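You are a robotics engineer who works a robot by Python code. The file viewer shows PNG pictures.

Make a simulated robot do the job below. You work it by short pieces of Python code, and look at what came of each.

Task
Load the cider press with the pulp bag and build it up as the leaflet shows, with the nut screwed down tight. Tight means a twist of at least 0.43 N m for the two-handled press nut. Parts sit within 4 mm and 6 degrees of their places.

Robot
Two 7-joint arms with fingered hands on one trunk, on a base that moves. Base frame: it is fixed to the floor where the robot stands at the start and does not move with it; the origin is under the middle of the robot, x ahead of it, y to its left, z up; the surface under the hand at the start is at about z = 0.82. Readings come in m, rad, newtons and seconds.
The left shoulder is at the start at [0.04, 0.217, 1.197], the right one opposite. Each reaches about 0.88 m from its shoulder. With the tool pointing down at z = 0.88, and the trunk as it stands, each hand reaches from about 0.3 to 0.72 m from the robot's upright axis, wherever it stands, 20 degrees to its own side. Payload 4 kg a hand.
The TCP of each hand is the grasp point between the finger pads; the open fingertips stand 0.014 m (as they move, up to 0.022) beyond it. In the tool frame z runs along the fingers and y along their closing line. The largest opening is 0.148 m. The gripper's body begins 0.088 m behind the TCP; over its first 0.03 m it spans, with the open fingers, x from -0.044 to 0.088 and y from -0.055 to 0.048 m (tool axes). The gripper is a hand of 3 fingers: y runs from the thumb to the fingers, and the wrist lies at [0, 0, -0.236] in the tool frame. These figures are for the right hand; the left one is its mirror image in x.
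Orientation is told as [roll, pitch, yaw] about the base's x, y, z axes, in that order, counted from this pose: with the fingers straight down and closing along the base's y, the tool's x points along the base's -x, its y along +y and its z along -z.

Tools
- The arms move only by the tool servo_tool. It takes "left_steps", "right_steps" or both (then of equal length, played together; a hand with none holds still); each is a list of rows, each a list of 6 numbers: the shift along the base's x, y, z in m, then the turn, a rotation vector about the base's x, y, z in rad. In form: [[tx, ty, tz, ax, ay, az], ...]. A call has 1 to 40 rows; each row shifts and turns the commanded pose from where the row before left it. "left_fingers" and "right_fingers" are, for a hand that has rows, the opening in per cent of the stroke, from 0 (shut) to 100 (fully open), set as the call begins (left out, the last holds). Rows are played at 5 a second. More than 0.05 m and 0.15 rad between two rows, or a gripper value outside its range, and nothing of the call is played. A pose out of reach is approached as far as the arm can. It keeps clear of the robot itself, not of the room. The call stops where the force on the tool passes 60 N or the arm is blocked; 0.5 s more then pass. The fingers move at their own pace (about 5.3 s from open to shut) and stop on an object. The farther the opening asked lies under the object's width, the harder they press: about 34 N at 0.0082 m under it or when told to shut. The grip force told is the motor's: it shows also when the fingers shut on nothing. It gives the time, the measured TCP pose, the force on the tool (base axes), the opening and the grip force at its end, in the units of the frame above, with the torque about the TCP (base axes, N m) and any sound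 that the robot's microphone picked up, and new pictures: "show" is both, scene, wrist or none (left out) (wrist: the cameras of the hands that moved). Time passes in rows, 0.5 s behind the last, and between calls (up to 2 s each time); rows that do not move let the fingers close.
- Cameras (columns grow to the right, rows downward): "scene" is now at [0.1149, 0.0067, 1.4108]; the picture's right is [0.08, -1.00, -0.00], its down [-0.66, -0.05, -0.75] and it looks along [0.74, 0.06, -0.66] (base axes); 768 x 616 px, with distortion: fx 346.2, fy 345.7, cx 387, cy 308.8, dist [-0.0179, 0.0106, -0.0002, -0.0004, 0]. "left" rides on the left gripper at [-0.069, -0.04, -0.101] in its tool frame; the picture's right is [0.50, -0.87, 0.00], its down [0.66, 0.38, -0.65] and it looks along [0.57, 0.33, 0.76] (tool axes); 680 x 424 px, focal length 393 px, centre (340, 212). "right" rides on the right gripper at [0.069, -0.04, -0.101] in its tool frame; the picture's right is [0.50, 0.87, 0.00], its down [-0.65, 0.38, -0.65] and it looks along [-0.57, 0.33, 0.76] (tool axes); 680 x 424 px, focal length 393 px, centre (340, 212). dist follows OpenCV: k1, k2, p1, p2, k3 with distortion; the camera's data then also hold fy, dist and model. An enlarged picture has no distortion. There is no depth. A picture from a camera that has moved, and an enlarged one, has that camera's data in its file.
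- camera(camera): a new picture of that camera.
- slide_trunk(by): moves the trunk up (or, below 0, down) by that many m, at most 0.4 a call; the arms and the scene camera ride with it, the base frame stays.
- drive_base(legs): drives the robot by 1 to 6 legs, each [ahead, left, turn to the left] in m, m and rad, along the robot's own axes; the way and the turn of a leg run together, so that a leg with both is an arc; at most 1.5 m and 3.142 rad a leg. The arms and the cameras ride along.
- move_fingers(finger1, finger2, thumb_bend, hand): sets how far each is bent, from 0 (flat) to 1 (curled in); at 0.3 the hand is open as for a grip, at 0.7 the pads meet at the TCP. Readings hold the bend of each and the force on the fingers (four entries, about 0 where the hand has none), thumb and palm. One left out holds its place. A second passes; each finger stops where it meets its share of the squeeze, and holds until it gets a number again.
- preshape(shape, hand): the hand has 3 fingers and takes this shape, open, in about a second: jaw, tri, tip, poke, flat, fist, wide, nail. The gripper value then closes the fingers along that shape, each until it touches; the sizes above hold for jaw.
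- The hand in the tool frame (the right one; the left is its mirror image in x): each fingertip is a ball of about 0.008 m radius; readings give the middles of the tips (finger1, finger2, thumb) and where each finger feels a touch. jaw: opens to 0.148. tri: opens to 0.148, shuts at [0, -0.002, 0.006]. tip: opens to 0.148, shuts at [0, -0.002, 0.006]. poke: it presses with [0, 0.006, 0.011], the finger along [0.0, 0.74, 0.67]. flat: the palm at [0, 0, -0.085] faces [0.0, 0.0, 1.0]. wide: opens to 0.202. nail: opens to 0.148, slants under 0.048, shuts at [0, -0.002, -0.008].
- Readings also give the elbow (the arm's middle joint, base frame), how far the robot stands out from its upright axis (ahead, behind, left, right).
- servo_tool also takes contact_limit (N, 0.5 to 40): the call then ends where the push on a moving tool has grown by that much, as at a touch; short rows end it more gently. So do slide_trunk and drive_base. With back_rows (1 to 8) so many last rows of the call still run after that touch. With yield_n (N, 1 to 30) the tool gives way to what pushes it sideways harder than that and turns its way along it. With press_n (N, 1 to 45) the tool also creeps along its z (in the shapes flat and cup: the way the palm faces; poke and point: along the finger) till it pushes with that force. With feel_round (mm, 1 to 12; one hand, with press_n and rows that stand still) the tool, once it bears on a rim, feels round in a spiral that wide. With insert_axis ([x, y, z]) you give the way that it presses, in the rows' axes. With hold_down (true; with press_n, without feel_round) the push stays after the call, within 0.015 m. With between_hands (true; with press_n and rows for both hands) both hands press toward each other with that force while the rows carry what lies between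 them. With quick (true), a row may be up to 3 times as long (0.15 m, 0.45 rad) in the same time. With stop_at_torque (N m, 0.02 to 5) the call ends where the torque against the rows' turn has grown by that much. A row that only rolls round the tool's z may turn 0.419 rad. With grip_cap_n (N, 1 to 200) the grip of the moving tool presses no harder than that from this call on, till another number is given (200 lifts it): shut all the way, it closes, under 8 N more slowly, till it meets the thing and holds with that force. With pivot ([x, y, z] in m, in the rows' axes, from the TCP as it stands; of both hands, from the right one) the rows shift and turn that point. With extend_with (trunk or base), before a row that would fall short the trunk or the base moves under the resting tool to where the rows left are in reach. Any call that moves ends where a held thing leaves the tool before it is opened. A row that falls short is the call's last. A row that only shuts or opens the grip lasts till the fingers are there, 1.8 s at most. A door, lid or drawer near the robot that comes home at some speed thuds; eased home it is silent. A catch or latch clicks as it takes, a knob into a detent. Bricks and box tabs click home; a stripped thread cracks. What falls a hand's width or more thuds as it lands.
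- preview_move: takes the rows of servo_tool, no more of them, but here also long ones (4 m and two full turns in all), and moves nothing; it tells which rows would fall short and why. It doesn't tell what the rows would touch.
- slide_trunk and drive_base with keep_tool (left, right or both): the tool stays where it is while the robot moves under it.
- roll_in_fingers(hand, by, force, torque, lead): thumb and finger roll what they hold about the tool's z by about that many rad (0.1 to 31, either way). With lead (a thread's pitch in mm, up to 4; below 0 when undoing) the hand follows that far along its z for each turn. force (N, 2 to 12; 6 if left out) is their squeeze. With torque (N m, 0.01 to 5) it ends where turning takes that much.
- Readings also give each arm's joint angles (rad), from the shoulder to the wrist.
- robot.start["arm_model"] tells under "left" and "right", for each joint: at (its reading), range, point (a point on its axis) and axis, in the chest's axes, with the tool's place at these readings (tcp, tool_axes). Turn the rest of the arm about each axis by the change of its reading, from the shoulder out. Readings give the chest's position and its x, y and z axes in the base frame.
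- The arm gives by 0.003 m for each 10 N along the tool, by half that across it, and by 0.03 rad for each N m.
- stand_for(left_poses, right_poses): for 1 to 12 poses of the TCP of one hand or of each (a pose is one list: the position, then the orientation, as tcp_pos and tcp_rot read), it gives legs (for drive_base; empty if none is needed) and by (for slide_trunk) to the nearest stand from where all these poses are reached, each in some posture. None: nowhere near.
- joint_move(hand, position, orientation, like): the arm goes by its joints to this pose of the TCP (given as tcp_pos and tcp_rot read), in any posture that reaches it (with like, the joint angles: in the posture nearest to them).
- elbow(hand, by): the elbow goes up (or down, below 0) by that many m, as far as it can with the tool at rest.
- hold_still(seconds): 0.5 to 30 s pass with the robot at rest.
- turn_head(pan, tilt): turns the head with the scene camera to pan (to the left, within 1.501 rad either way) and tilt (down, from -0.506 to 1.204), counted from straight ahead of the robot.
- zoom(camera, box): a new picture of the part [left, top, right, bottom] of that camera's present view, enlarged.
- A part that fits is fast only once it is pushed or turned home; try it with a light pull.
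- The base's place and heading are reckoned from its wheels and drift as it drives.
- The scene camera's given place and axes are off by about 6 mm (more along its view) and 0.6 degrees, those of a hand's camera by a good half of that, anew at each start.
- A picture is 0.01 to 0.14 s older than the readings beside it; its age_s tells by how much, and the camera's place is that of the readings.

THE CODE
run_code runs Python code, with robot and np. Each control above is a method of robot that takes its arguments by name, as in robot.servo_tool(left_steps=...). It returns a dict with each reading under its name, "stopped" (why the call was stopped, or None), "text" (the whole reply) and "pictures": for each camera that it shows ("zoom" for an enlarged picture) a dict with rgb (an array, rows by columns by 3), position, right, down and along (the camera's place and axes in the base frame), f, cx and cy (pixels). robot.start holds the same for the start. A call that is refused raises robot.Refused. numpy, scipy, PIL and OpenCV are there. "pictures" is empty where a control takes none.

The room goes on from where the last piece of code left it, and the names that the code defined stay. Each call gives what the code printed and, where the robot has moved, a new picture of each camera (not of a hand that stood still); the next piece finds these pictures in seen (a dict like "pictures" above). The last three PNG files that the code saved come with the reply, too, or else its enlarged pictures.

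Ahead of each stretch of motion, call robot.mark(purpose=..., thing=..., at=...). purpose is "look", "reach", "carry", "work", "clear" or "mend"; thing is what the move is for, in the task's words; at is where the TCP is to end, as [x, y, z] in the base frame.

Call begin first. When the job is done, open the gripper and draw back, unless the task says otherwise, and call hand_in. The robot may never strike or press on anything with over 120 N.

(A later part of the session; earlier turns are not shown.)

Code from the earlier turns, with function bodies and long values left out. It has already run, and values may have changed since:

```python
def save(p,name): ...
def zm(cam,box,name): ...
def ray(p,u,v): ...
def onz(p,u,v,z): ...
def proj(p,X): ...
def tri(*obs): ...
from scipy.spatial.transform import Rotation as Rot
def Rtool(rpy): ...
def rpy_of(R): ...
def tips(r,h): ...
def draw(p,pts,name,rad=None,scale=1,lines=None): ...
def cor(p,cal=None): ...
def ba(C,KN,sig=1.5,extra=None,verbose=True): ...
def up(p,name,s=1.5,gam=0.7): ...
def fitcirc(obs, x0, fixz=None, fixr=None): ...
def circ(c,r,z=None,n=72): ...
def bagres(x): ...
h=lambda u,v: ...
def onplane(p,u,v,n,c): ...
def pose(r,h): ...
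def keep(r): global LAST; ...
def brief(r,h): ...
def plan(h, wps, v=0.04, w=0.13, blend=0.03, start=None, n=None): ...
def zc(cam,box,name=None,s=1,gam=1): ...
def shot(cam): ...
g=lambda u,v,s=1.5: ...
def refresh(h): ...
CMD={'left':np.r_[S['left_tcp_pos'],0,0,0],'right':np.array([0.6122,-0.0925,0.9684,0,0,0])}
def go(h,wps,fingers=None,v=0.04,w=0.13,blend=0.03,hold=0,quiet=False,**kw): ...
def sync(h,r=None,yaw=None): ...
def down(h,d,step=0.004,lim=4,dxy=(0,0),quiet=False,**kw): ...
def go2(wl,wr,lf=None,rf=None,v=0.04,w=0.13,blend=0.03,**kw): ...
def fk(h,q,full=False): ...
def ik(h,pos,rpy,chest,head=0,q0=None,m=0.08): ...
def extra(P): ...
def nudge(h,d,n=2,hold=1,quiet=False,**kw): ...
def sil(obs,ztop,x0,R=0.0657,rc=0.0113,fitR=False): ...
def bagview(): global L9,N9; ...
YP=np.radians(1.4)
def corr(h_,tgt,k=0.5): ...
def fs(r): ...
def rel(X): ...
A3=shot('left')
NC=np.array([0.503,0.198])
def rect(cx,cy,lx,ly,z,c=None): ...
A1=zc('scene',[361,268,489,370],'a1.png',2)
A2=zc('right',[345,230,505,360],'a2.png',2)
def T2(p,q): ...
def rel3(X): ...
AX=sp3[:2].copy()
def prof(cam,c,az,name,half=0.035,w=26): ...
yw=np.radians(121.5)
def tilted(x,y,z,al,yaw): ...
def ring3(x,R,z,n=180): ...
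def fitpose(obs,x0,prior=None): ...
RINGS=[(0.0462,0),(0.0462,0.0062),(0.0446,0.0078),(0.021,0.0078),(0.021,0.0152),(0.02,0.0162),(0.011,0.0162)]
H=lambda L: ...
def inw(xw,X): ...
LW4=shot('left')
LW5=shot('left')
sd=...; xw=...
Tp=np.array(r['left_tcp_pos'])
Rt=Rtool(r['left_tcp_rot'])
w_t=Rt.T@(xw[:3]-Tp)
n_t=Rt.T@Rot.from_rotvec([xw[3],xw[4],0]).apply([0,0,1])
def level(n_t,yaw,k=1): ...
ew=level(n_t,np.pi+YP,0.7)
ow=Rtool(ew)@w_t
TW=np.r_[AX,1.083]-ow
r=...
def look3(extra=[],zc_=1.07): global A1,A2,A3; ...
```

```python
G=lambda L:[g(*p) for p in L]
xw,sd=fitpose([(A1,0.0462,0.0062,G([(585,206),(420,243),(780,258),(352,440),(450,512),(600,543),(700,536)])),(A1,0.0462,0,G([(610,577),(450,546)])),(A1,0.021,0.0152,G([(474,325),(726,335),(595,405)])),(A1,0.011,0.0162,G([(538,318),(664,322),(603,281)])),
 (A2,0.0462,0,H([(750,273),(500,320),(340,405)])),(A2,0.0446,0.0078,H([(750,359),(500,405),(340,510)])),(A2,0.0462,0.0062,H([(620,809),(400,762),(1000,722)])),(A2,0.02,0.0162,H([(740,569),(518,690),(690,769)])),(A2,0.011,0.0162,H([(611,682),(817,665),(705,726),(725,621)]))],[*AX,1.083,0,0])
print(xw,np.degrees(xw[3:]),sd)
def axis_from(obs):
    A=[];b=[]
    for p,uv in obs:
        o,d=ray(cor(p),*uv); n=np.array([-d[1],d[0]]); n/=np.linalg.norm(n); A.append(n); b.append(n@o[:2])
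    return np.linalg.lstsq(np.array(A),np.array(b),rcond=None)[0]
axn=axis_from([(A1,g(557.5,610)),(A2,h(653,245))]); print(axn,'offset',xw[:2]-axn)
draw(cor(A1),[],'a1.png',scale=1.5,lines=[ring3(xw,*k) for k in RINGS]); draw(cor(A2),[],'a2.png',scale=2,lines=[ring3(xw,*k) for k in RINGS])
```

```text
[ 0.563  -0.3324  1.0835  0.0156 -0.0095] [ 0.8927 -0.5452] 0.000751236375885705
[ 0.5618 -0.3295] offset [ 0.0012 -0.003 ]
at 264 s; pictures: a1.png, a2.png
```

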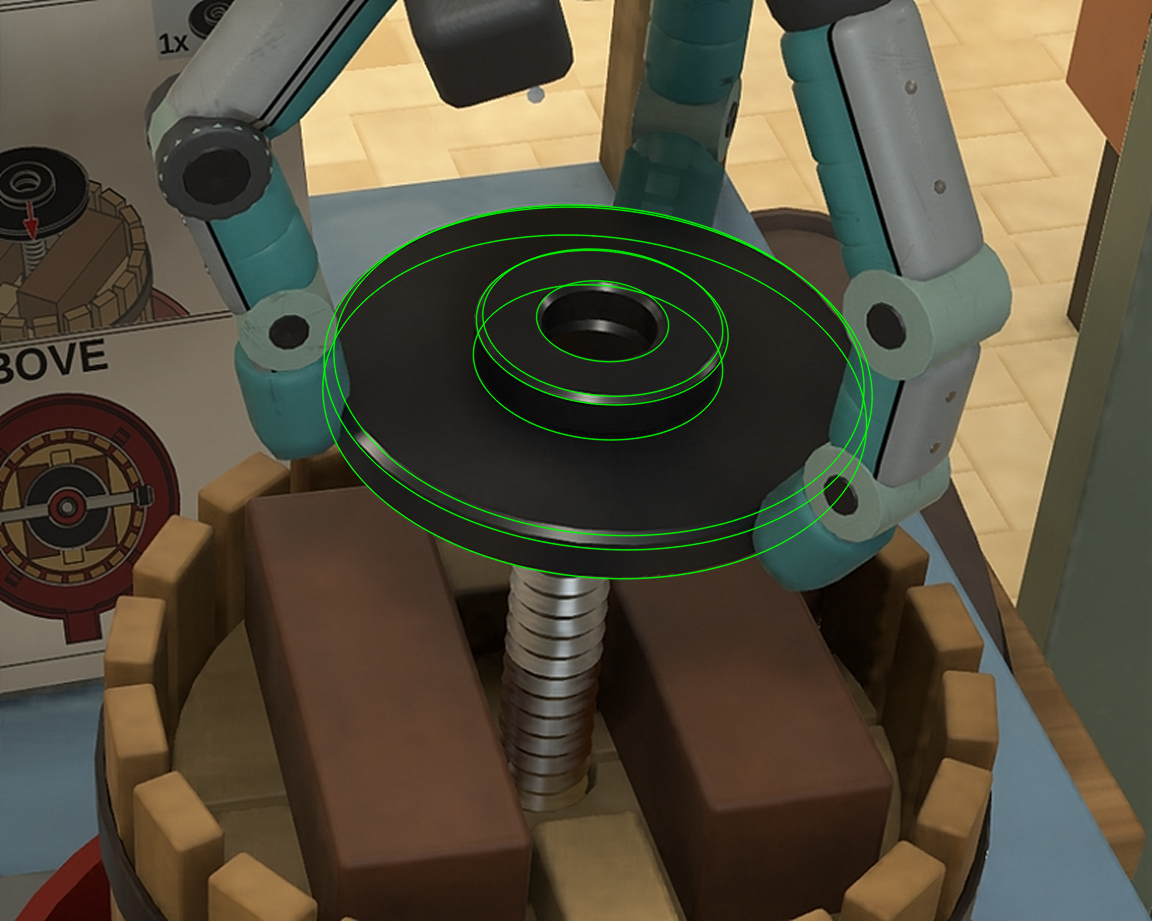

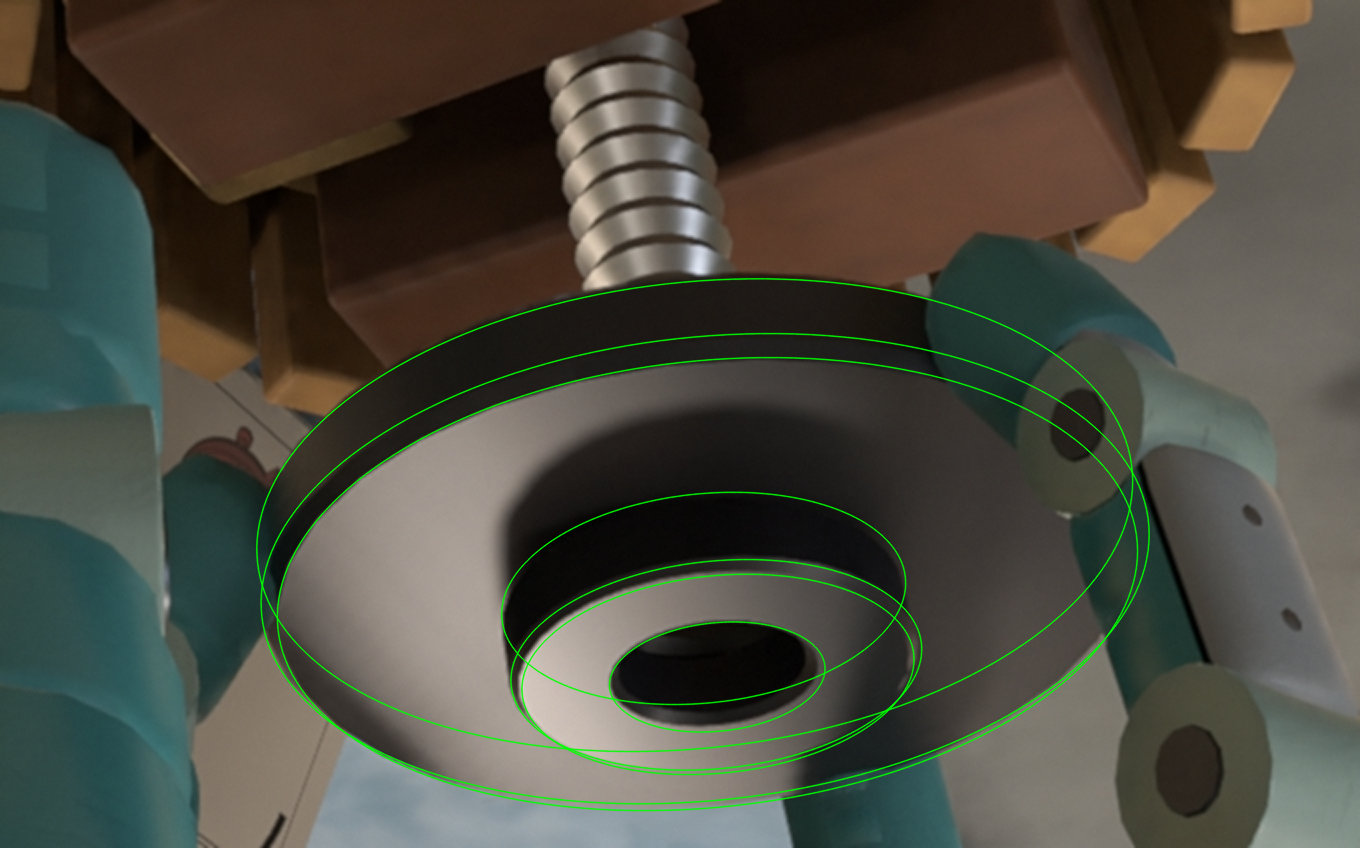

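```python
c=CMD['left'].copy(); e=(Rot.from_rotvec([-0.012,0.007,0])*Rot.from_euler('xyz',c[3:])).as_euler('xyz'); e[2]%=2*np.pi
r=go('left',[[c[0]-0.0014,c[1]+0.003,c[2]-0.005,*e]],v=0.003,blend=0.001,quiet=True); print(r['left_tcp_pos'],r['left_ft_force'])
r=down('left',0.021,step=0.003,lim=4)
look3(zc_=1.06)
```

```text
[0.563, -0.3268, 1.0868] [0.0, -0.4, -4.8]
t 266.8 stopped None
  tcp_pos [0.5619, -0.3269, 1.0677]
  tcp_rot [-0.014, -0.039, -3.12]
  ft_force [-1.2, -0.5, -5.3]
  moment [0.02, -0.03, 0.0]
  opening 0.0818
  gripper_force 15.5
  bend [0.47, 0.47, 0.49]
  finger forces [15.3, 14.3, 0.0, 0.1, 13.4, 0.1]
  fingertips [[-0.0439, 0.0249, 0.0063], [0.0427, 0.0254, 0.0064], [-0.0002, -0.0482, 0.0056]]
  joint angles [1.717, 0.096, -1.445, 1.288, -2.21, 2.196, 2.257]
  elbow [0.4972, -0.0612, 1.2538]
  | left joints allow a turn about the tool's z of: [5.236, -1.047] | left_touch: [[-0.0388, 0.0235, 0.0059], [0.0386, 0.0233, 0.0063], [-0.0001, -0.043, 0.0062]]
at 267 s; pictures: scene, left, a1.png, a2.png, a3.png
```

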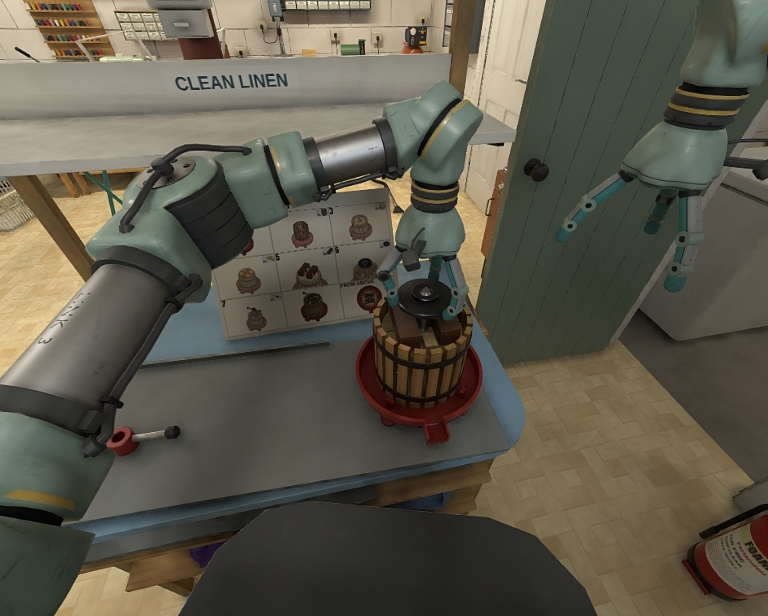

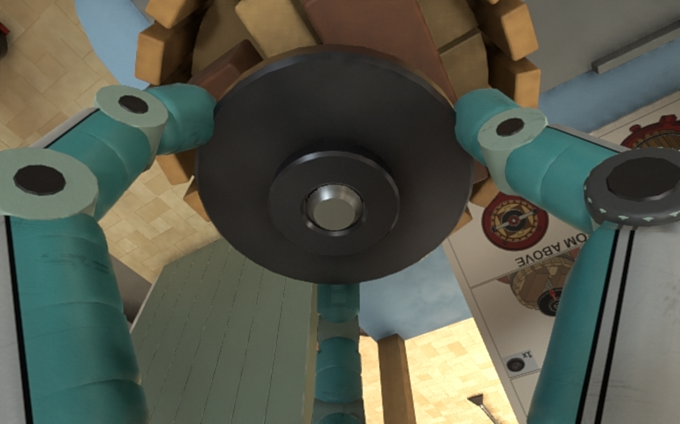

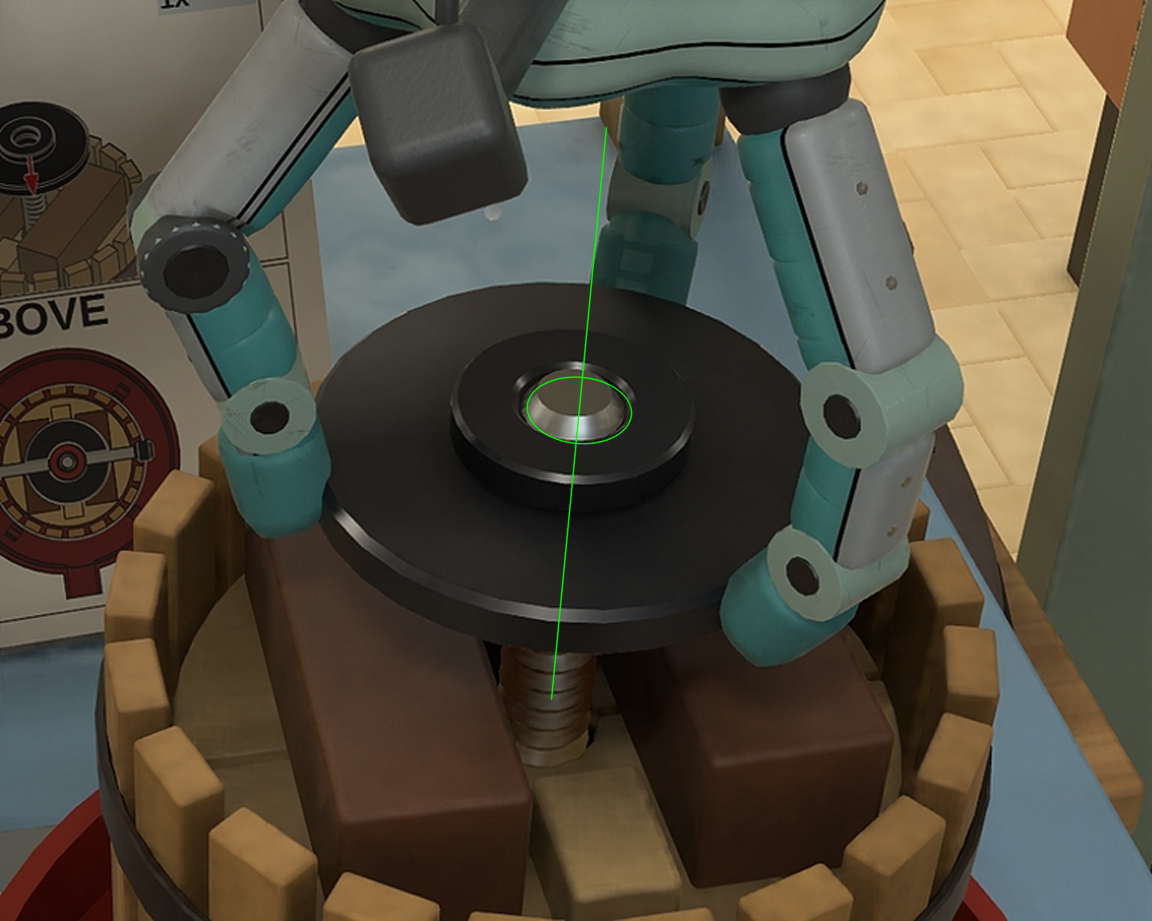

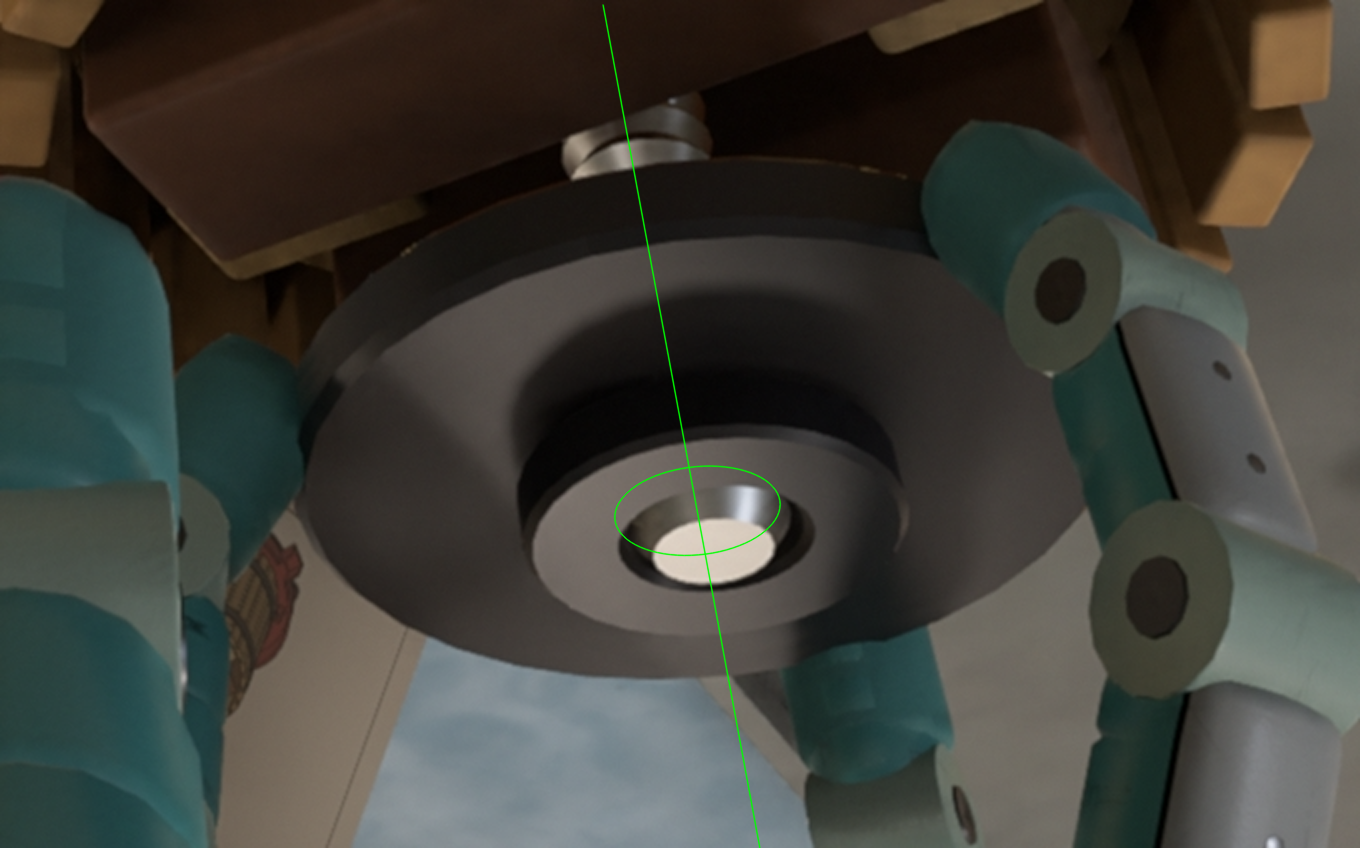

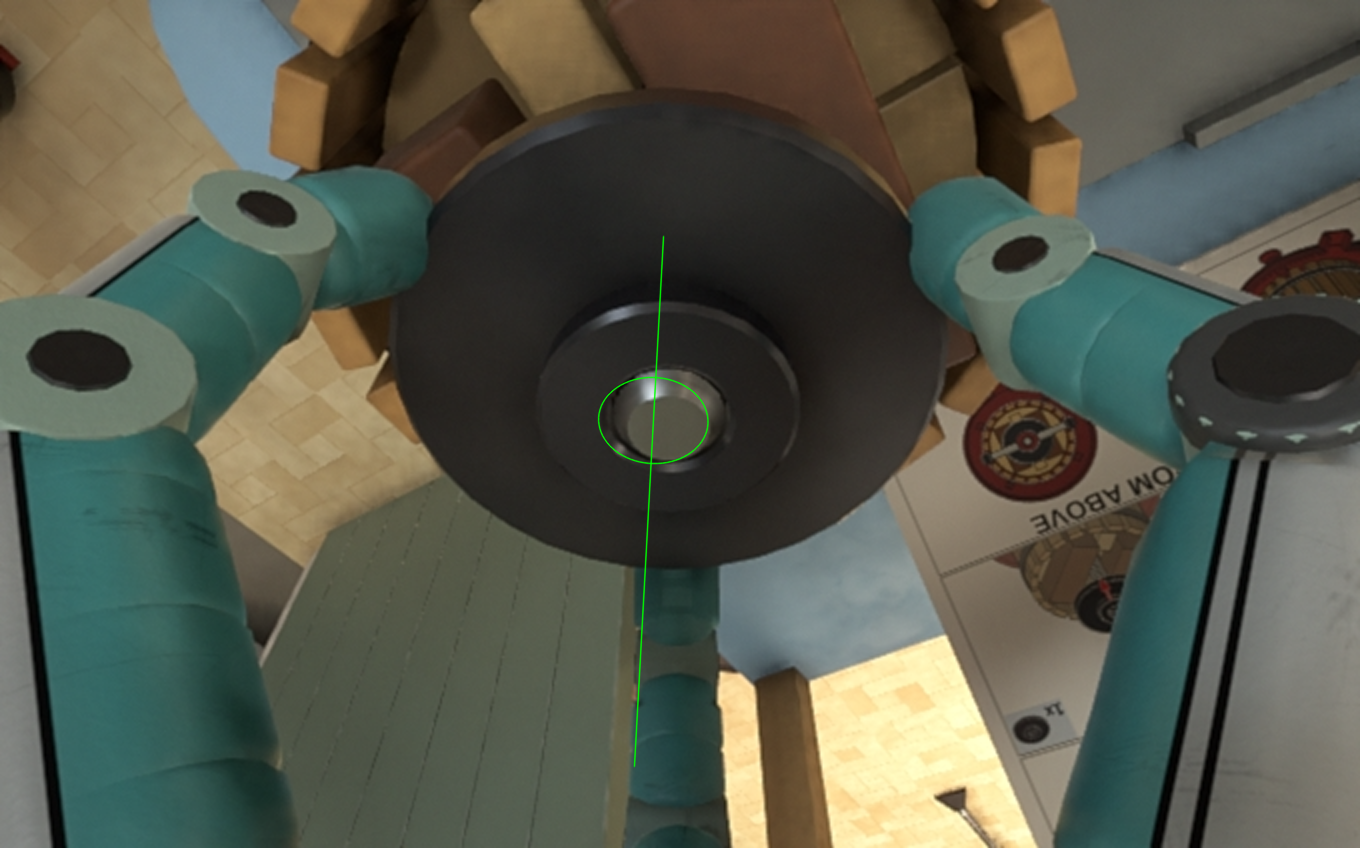

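```python
r=down('left',0.0215,step=0.004,lim=3)
print(tips(r,'left'))
look3(zc_=1.045)
```

```text
t 268.5 stopped None
  tcp_pos [0.5619, -0.3268, 1.047]
  tcp_rot [-0.014, -0.039, -3.12]
  ft_force [0.3, -0.5, -5.1]
  moment [0.01, -0.03, -0.01]
  opening 0.0818
  gripper_force 15.6
  bend [0.47, 0.47, 0.49]
  finger forces [15.3, 15.2, 0.0, 0.0, 12.7, 0.0]
  fingertips [[-0.0425, 0.0262, 0.0063], [0.0441, 0.0242, 0.0062], [-0.0002, -0.0482, 0.0056]]
  joint angles [1.679, 0.105, -1.447, 1.316, -2.225, 2.168, 2.286]
  elbow [0.5031, -0.0595, 1.2422]
  | left joints allow a turn about the tool's z of: [5.411, -1.047] | left_touch: [[-0.0391, 0.0241, 0.0065], [0.0411, 0.0229, 0.0059], [0.0, -0.0431, 0.0055]]
[[ 0.5197 -0.3538  1.042 ]
 [ 0.6062 -0.35    1.0387]
 [ 0.5605 -0.2785  1.0421]]
at 269 s; pictures: scene, left, a1.png, a2.png, a3.png
```

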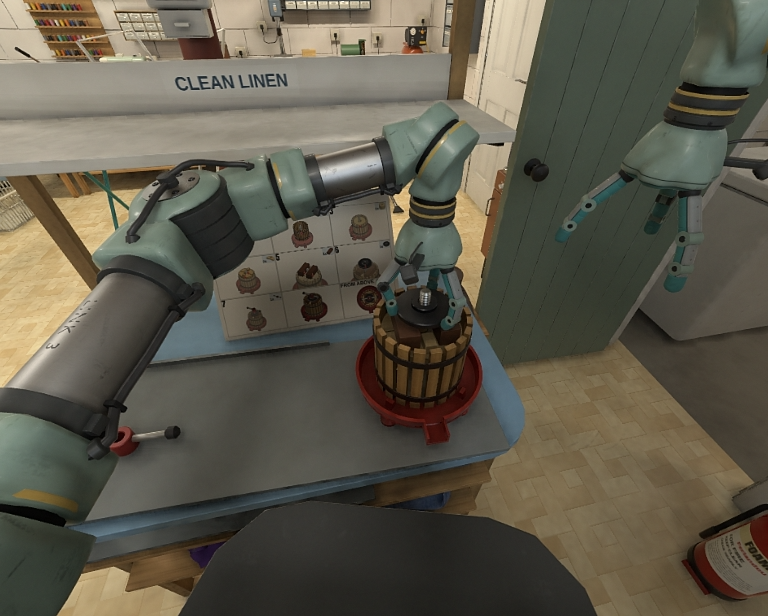

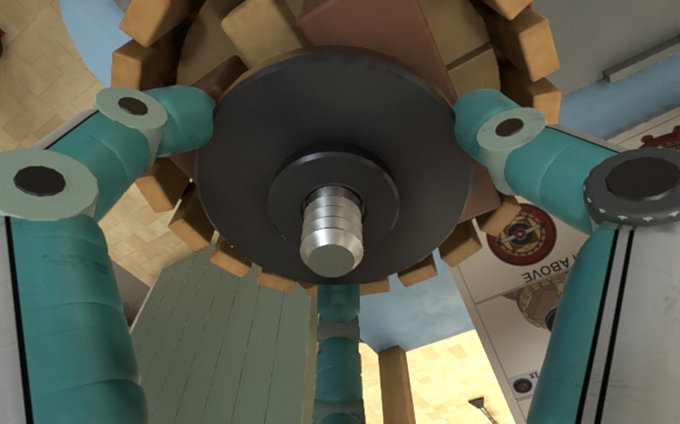

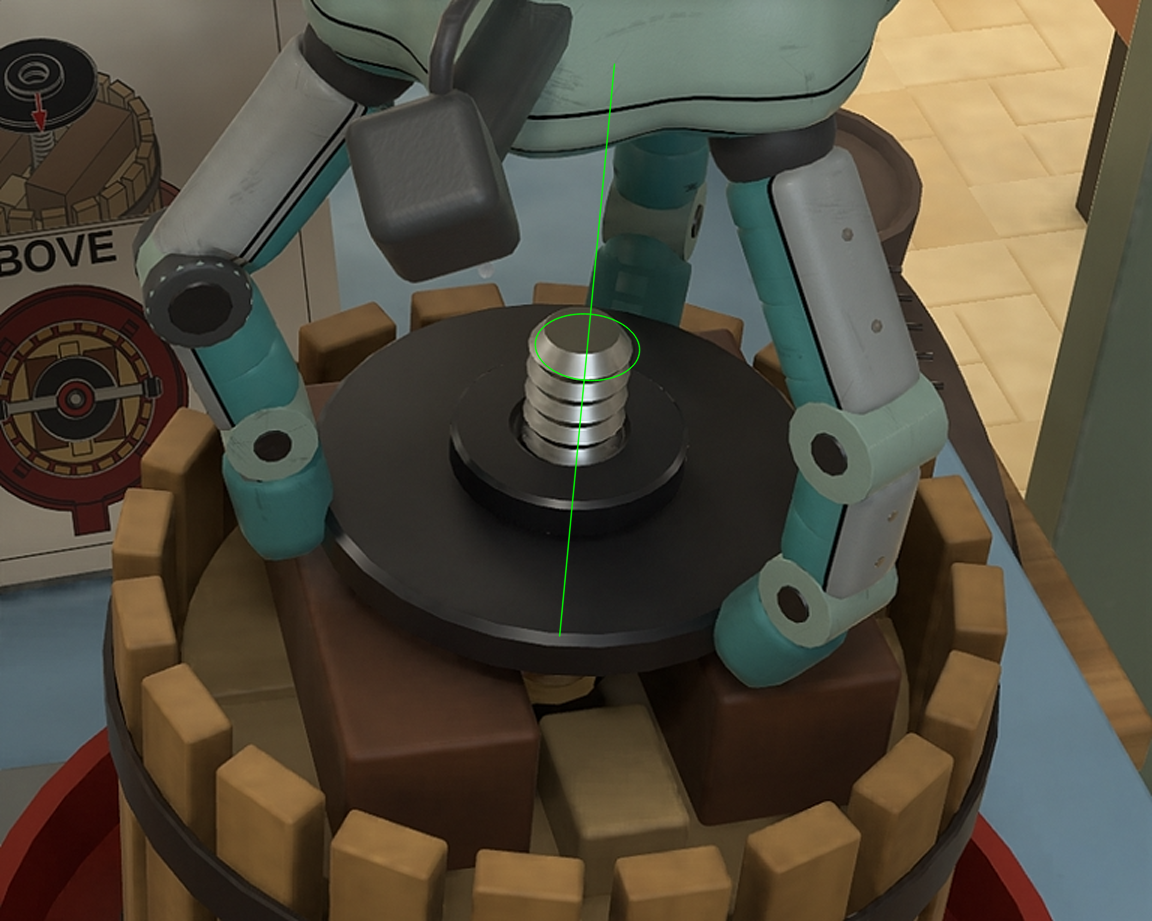

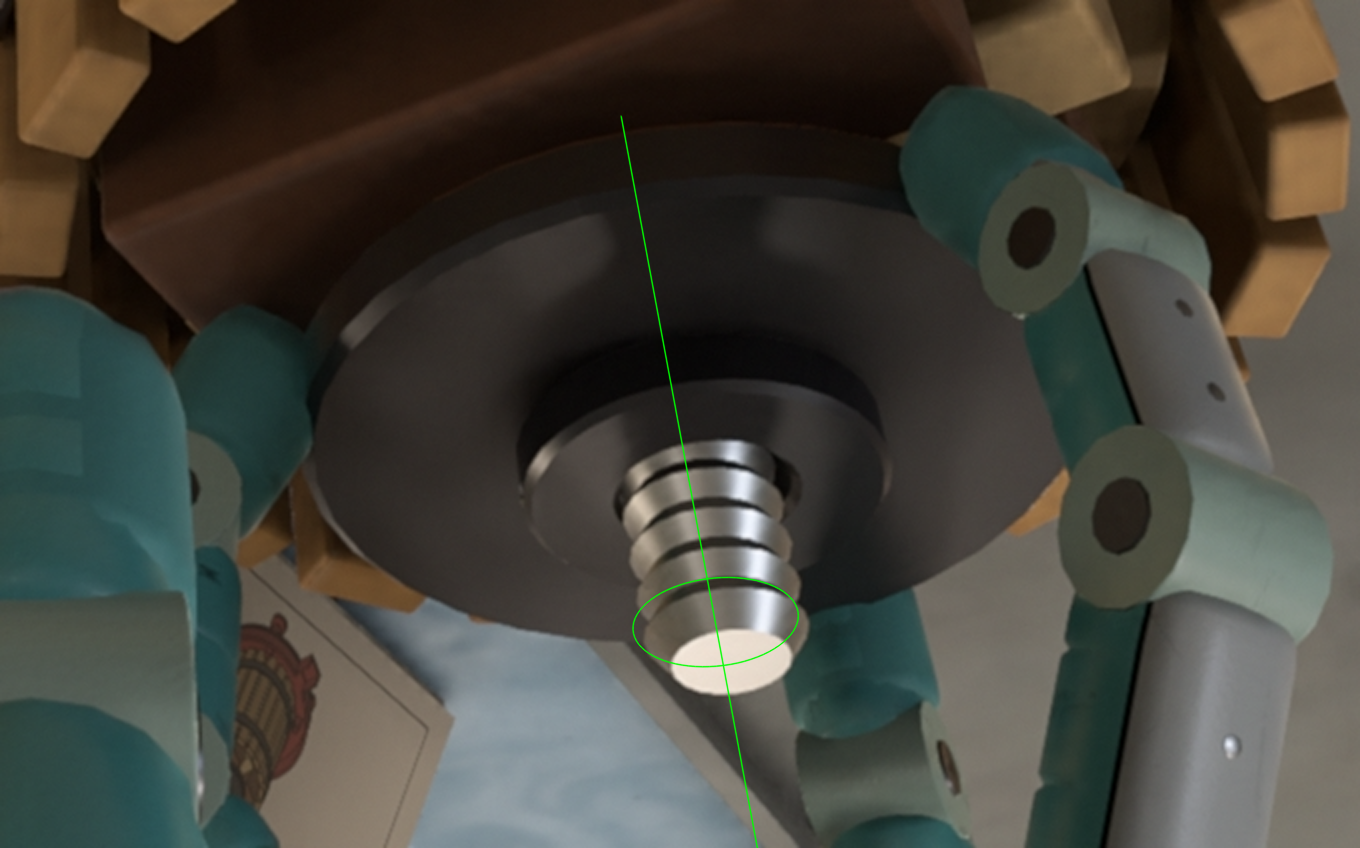

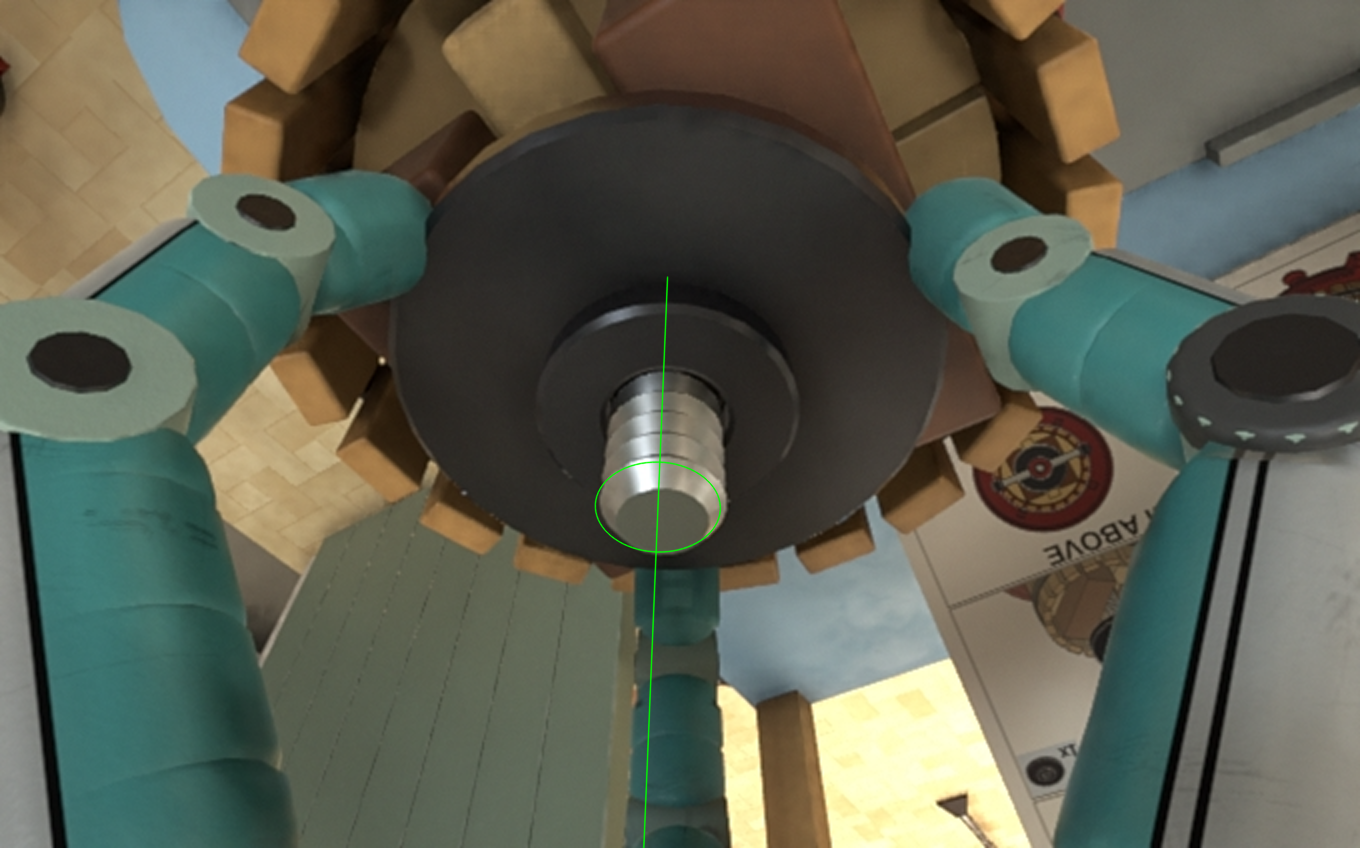

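```python
robot.mark(purpose='clear',thing='washer',at=[0.562,-0.327,1.07])
rows=[[0,0,-0.001,0,0,0]]+[[0]*6]*3+[[0,0,0.004,0,0,0],[0,0,0.009,0,0,0],[0,0,0.014,0,0,0]]
r=keep(robot.servo_tool(left_steps=rows,left_fingers=49)); CMD['left']+=np.sum(rows,0); brief(r,'left')
yn=np.radians(212.2)
if not r['stopped'] and max(r['left_finger forces'])<1:
    robot.mark(purpose='reach',thing='press nut',at=[NC[0],NC[1],0.863])
    x,y=CMD['left'][:2]; y0=CMD['left'][5]
    r=go('left',[[x,y,1.122,y0],[0.55,-0.21,1.122,y0+0.1],[0.51,0.10,1.02,yn-0.1],[NC[0],NC[1]-0.002,0.95,yn],[NC[0],NC[1]-0.002,0.895,yn]],fingers=25,v=0.035,blend=0.02,hold=1)
    LN=[circ(NC,0.020,0.8605),circ(NC,0.020,0.8324),circ(NC,0.0095,0.8625)]
    LN1=shot('left'); draw(cor(LN1),tips(r,'left'),'a3.png',scale=2,lines=LN)
A1=zc('scene',[361,268,489,370],'a1.png',2); A2=zc('right',[345,230,505,360],'a2.png',2)
```

```text
t 271.3 stopped None
  tcp_pos [0.5608, -0.3276, 1.0704]
  tcp_rot [-0.014, -0.039, -3.12]
  ft_force [-0.3, -0.1, 0.5]
  moment [0.02, 0.0, -0.03]
  opening 0.0994
  gripper_force 0.0
  bend [0.43, 0.44, 0.43]
  finger forces [0.0, 0.1, 0.1, 0.0, 0.1, 0.0]
  fingertips [[-0.0495, 0.0292, 0.0056], [0.0491, 0.0292, 0.0058], [0.0, -0.0586, 0.0058]]
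  joint angles [1.726, 0.091, -1.449, 1.278, -2.201, 2.196, 2.251]
  elbow [0.495, -0.0607, 1.256]
  | left joints allow a turn about the tool's z of: [5.236, -1.047]
t 276.9 stopped None
  tcp_pos [0.5046, 0.196, 0.8955]
  tcp_rot [0.005, -0.002, -2.58]
  ft_force [0.3, 0.0, 0.1]
  moment [-0.02, 0.01, 0.01]
  opening 0.0493
  gripper_force 0.0
  bend [0.56, 0.57, 0.57]
  finger forces [0.0, 0.0, 0.1, 0.0, 0.0, 0.0]
  fingertips [[-0.0292, 0.0159, 0.0065], [0.0287, 0.017, 0.0062], [-0.0006, -0.0332, 0.0069]]
  joint angles [1.255, 1.497, -1.452, 1.995, -2.178, 1.672, 2.353]
  elbow [0.2766, 0.3565, 1.1805]
  | left joints allow a turn about the tool's z of: [5.236, -0.524]
  cmd [0.503  0.196  0.895  0.     0.     3.7036]
at 277 s; pictures: scene, left, a3.png, a1.png, a2.png
```

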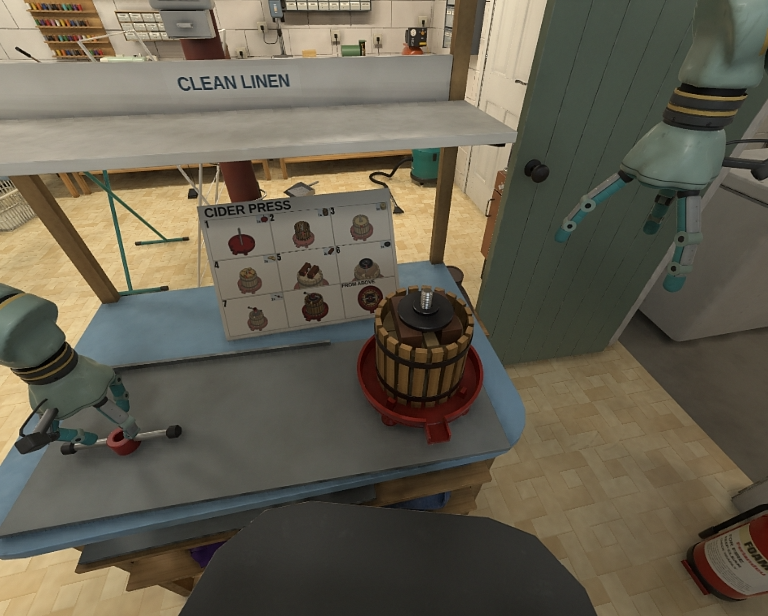

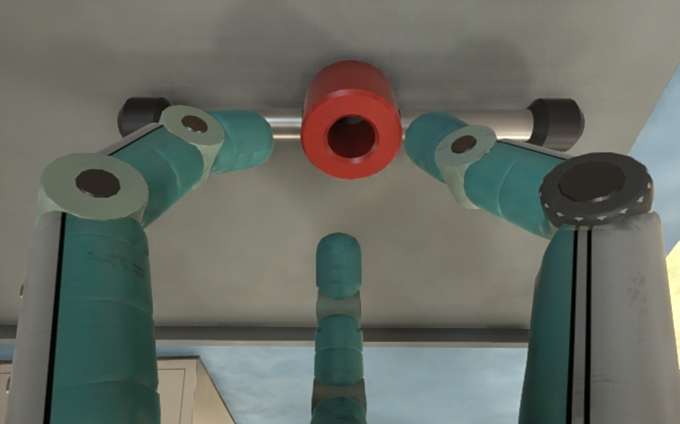

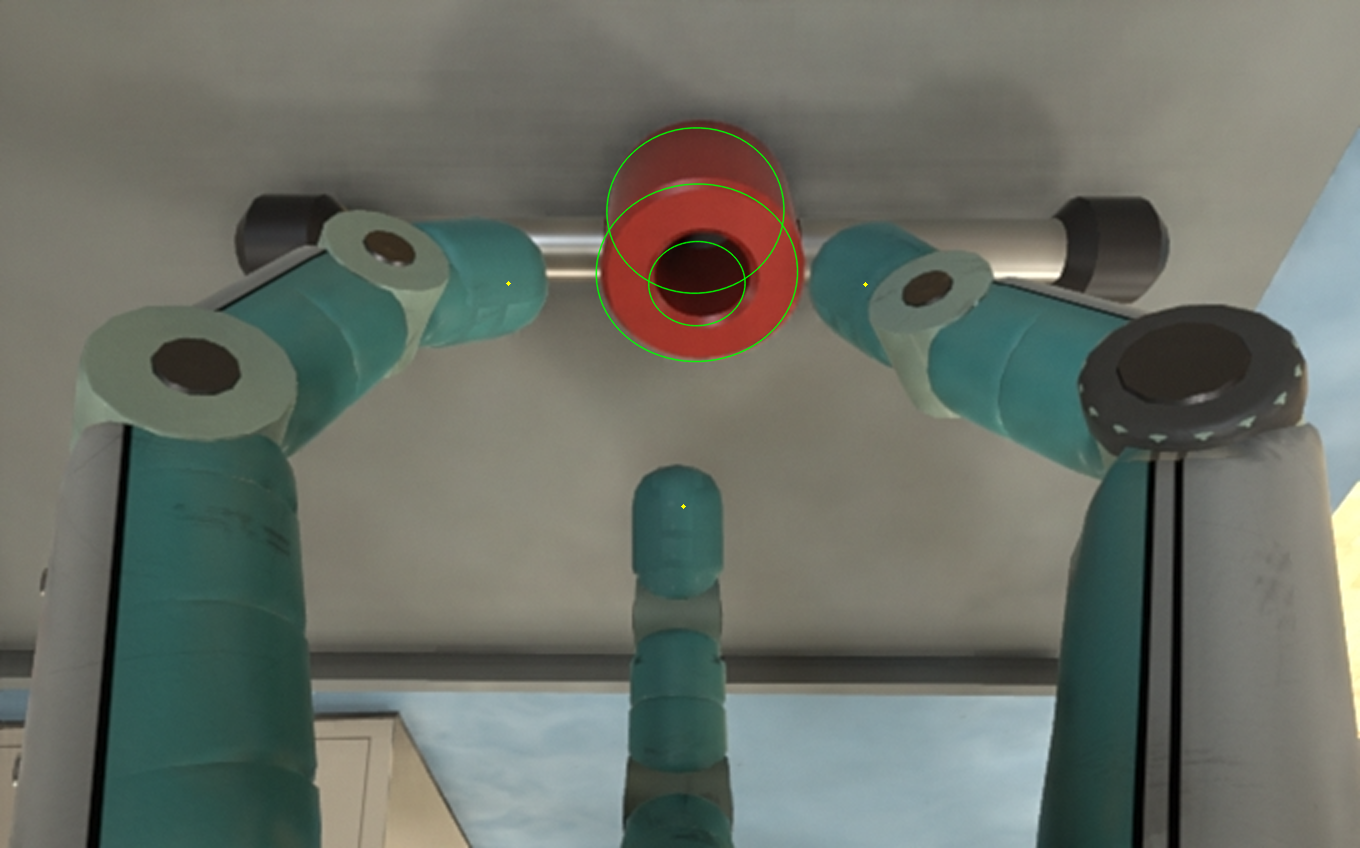

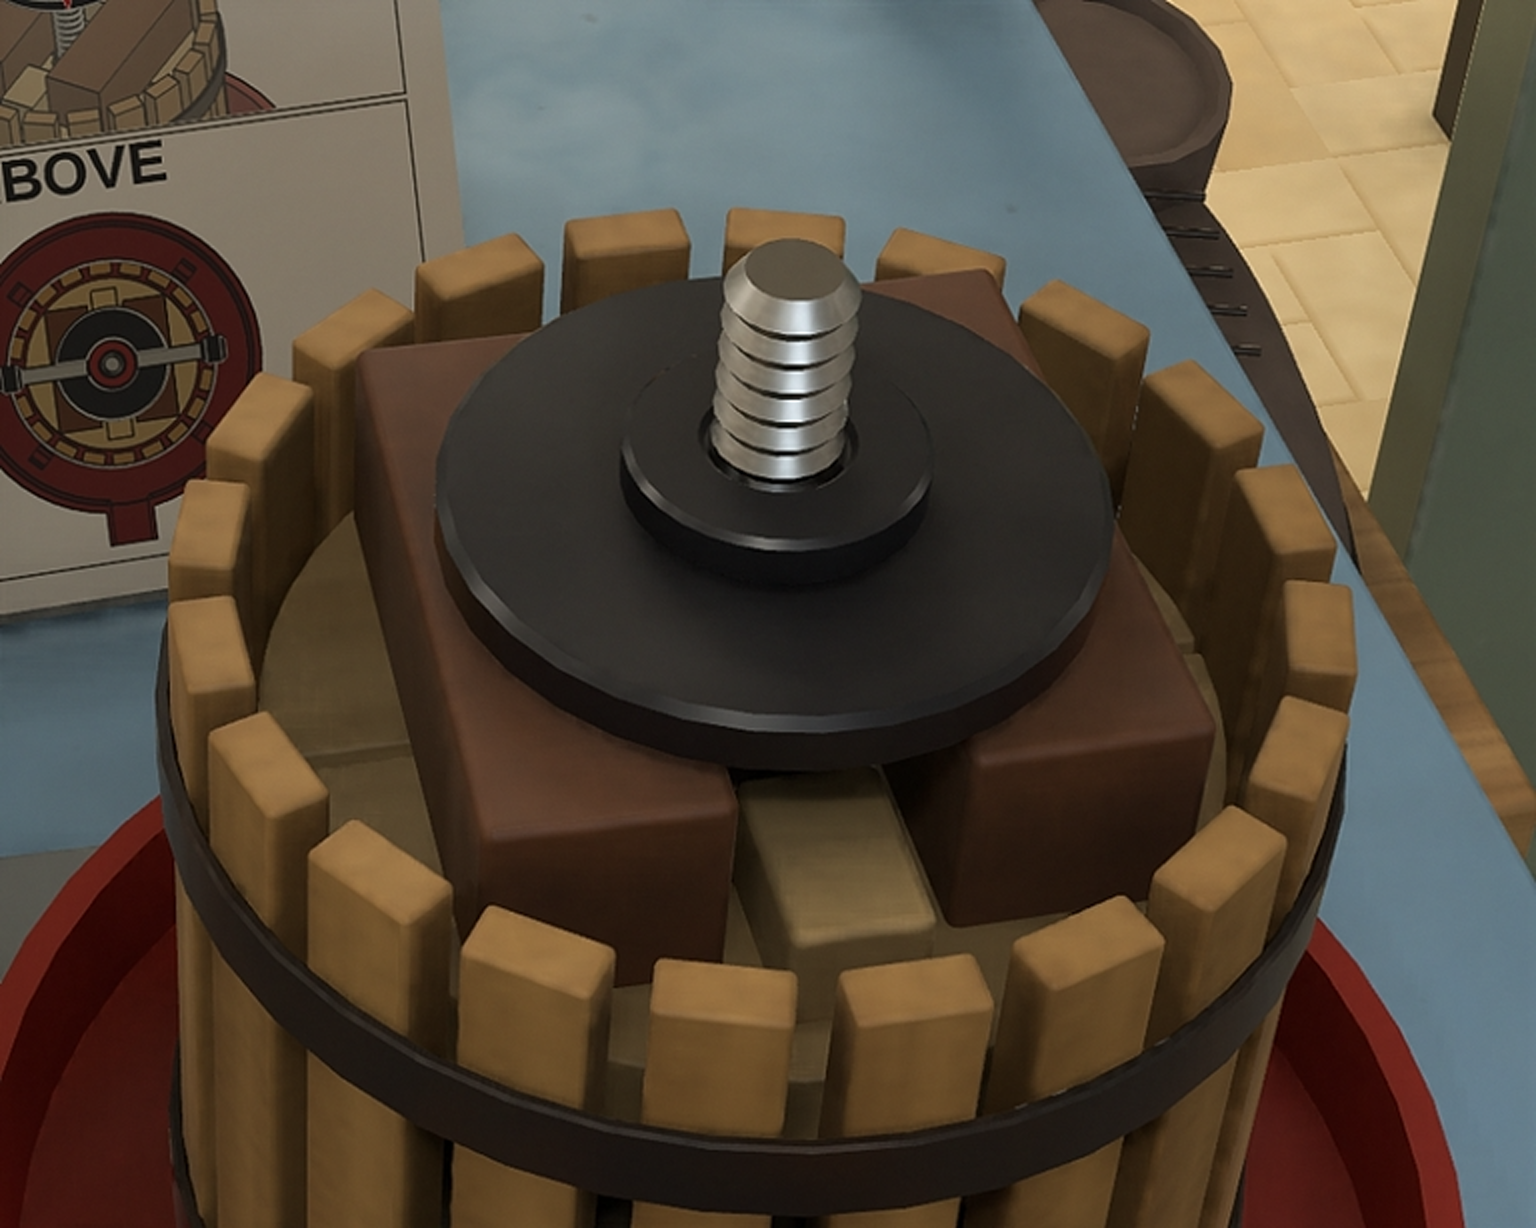

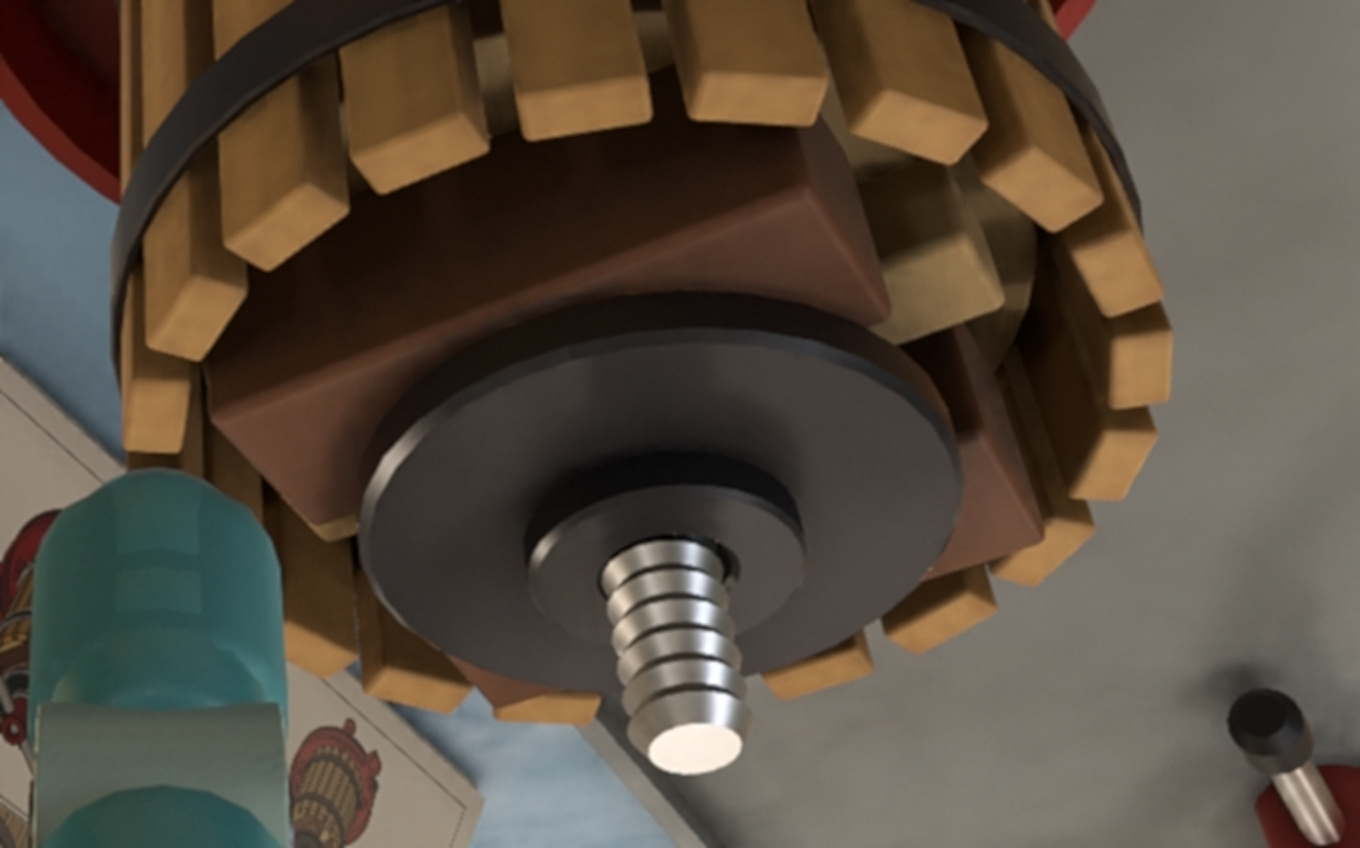

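```python
a,b=cor(A1),cor(A2); sp3,e=T2((793,270),(695,748)); AX=sp3[:2].copy(); print('spindle',sp3,e)
REF1,REF2=A1,A2
q=cor(LN1)
x,sd=fitcirc([(LN1,H([(600,268),(805,268),(703,359),(703,176),(630,330),(776,330)]))],[*NC,0.8605,0.02],fixz=0.8605); print(x,sd)
k1,k2=onz(q,*h(236,243),0.851),onz(q,*h(1168,247),0.851); hd=np.arctan2(*(k2-k1)[1::-1]); print(k1,k2,np.degrees(hd))
for z in (0.8475,0.849,0.851): print(z,onz(q,*h(570,248),z))
NC=x[:2].copy(); yn=hd+np.radians(120)
off=np.array(r['left_tcp_pos'])-CMD['left'][:3]; print(off)
r=go('left',[[NC[0]-0.5*off[0],NC[1],0.880,yn],[NC[0]-0.5*off[0],NC[1],0.8615,yn]],v=0.007,blend=0.003,hold=1)
print(tips(r,'left'))
LN=[circ(NC,0.020,0.8605),circ(NC,0.020,0.8324),circ(NC,0.0095,0.8625)]
LN2=shot('left'); draw(cor(LN2),tips(r,'left'),'a3.png',scale=2,lines=LN)
B1=zc('scene',[55,385,195,485],'b1.png',1.5,0.7); B2=zc('right',[460,330,580,405],'b2.png',2,0.7)
```

```text
spindle [ 0.5624 -0.3293  1.0749] [0. 0.]
[0.5019 0.1993 0.8605 0.0203] 0.00019072855497953749
[0.5041 0.103  0.851 ] [0.4966 0.2952 0.851 ] 92.24478307919549
0.8475 [0.5041 0.1714 0.8475]
0.849 [0.5033 0.1716 0.849 ]
0.851 [0.5023 0.1719 0.851 ]
[0.0016 0.     0.0005]
t 278.7 stopped None
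  tcp_pos [0.501, 0.199, 0.8612]
  tcp_rot [0.005, -0.002, -2.58]
  ft_force [0.3, 0.0, 0.4]
  moment [0.01, -0.03, -0.03]
  opening 0.0493
  gripper_force 0.0
  bend [0.56, 0.57, 0.57]
  finger forces [0.1, 0.1, 0.0, 0.0, 0.1, 0.0]
  fingertips [[-0.0292, 0.0159, 0.0065], [0.0287, 0.017, 0.0062], [-0.0006, -0.0332, 0.0069]]
  joint angles [1.18, 1.489, -1.484, 1.972, -2.175, 1.546, 2.403]
  elbow [0.2743, 0.3547, 1.1753]
  | left joints allow a turn about the tool's z of: [5.411, -0.524]
  cmd [0.5011 0.1993 0.8615 0.     0.     3.7044]
[[0.4848 0.17   0.8548]
 [0.5344 0.1999 0.855 ]
 [0.4828 0.2267 0.8541]]
at 279 s; pictures: scene, left, a3.png, b1.png, b2.png
```

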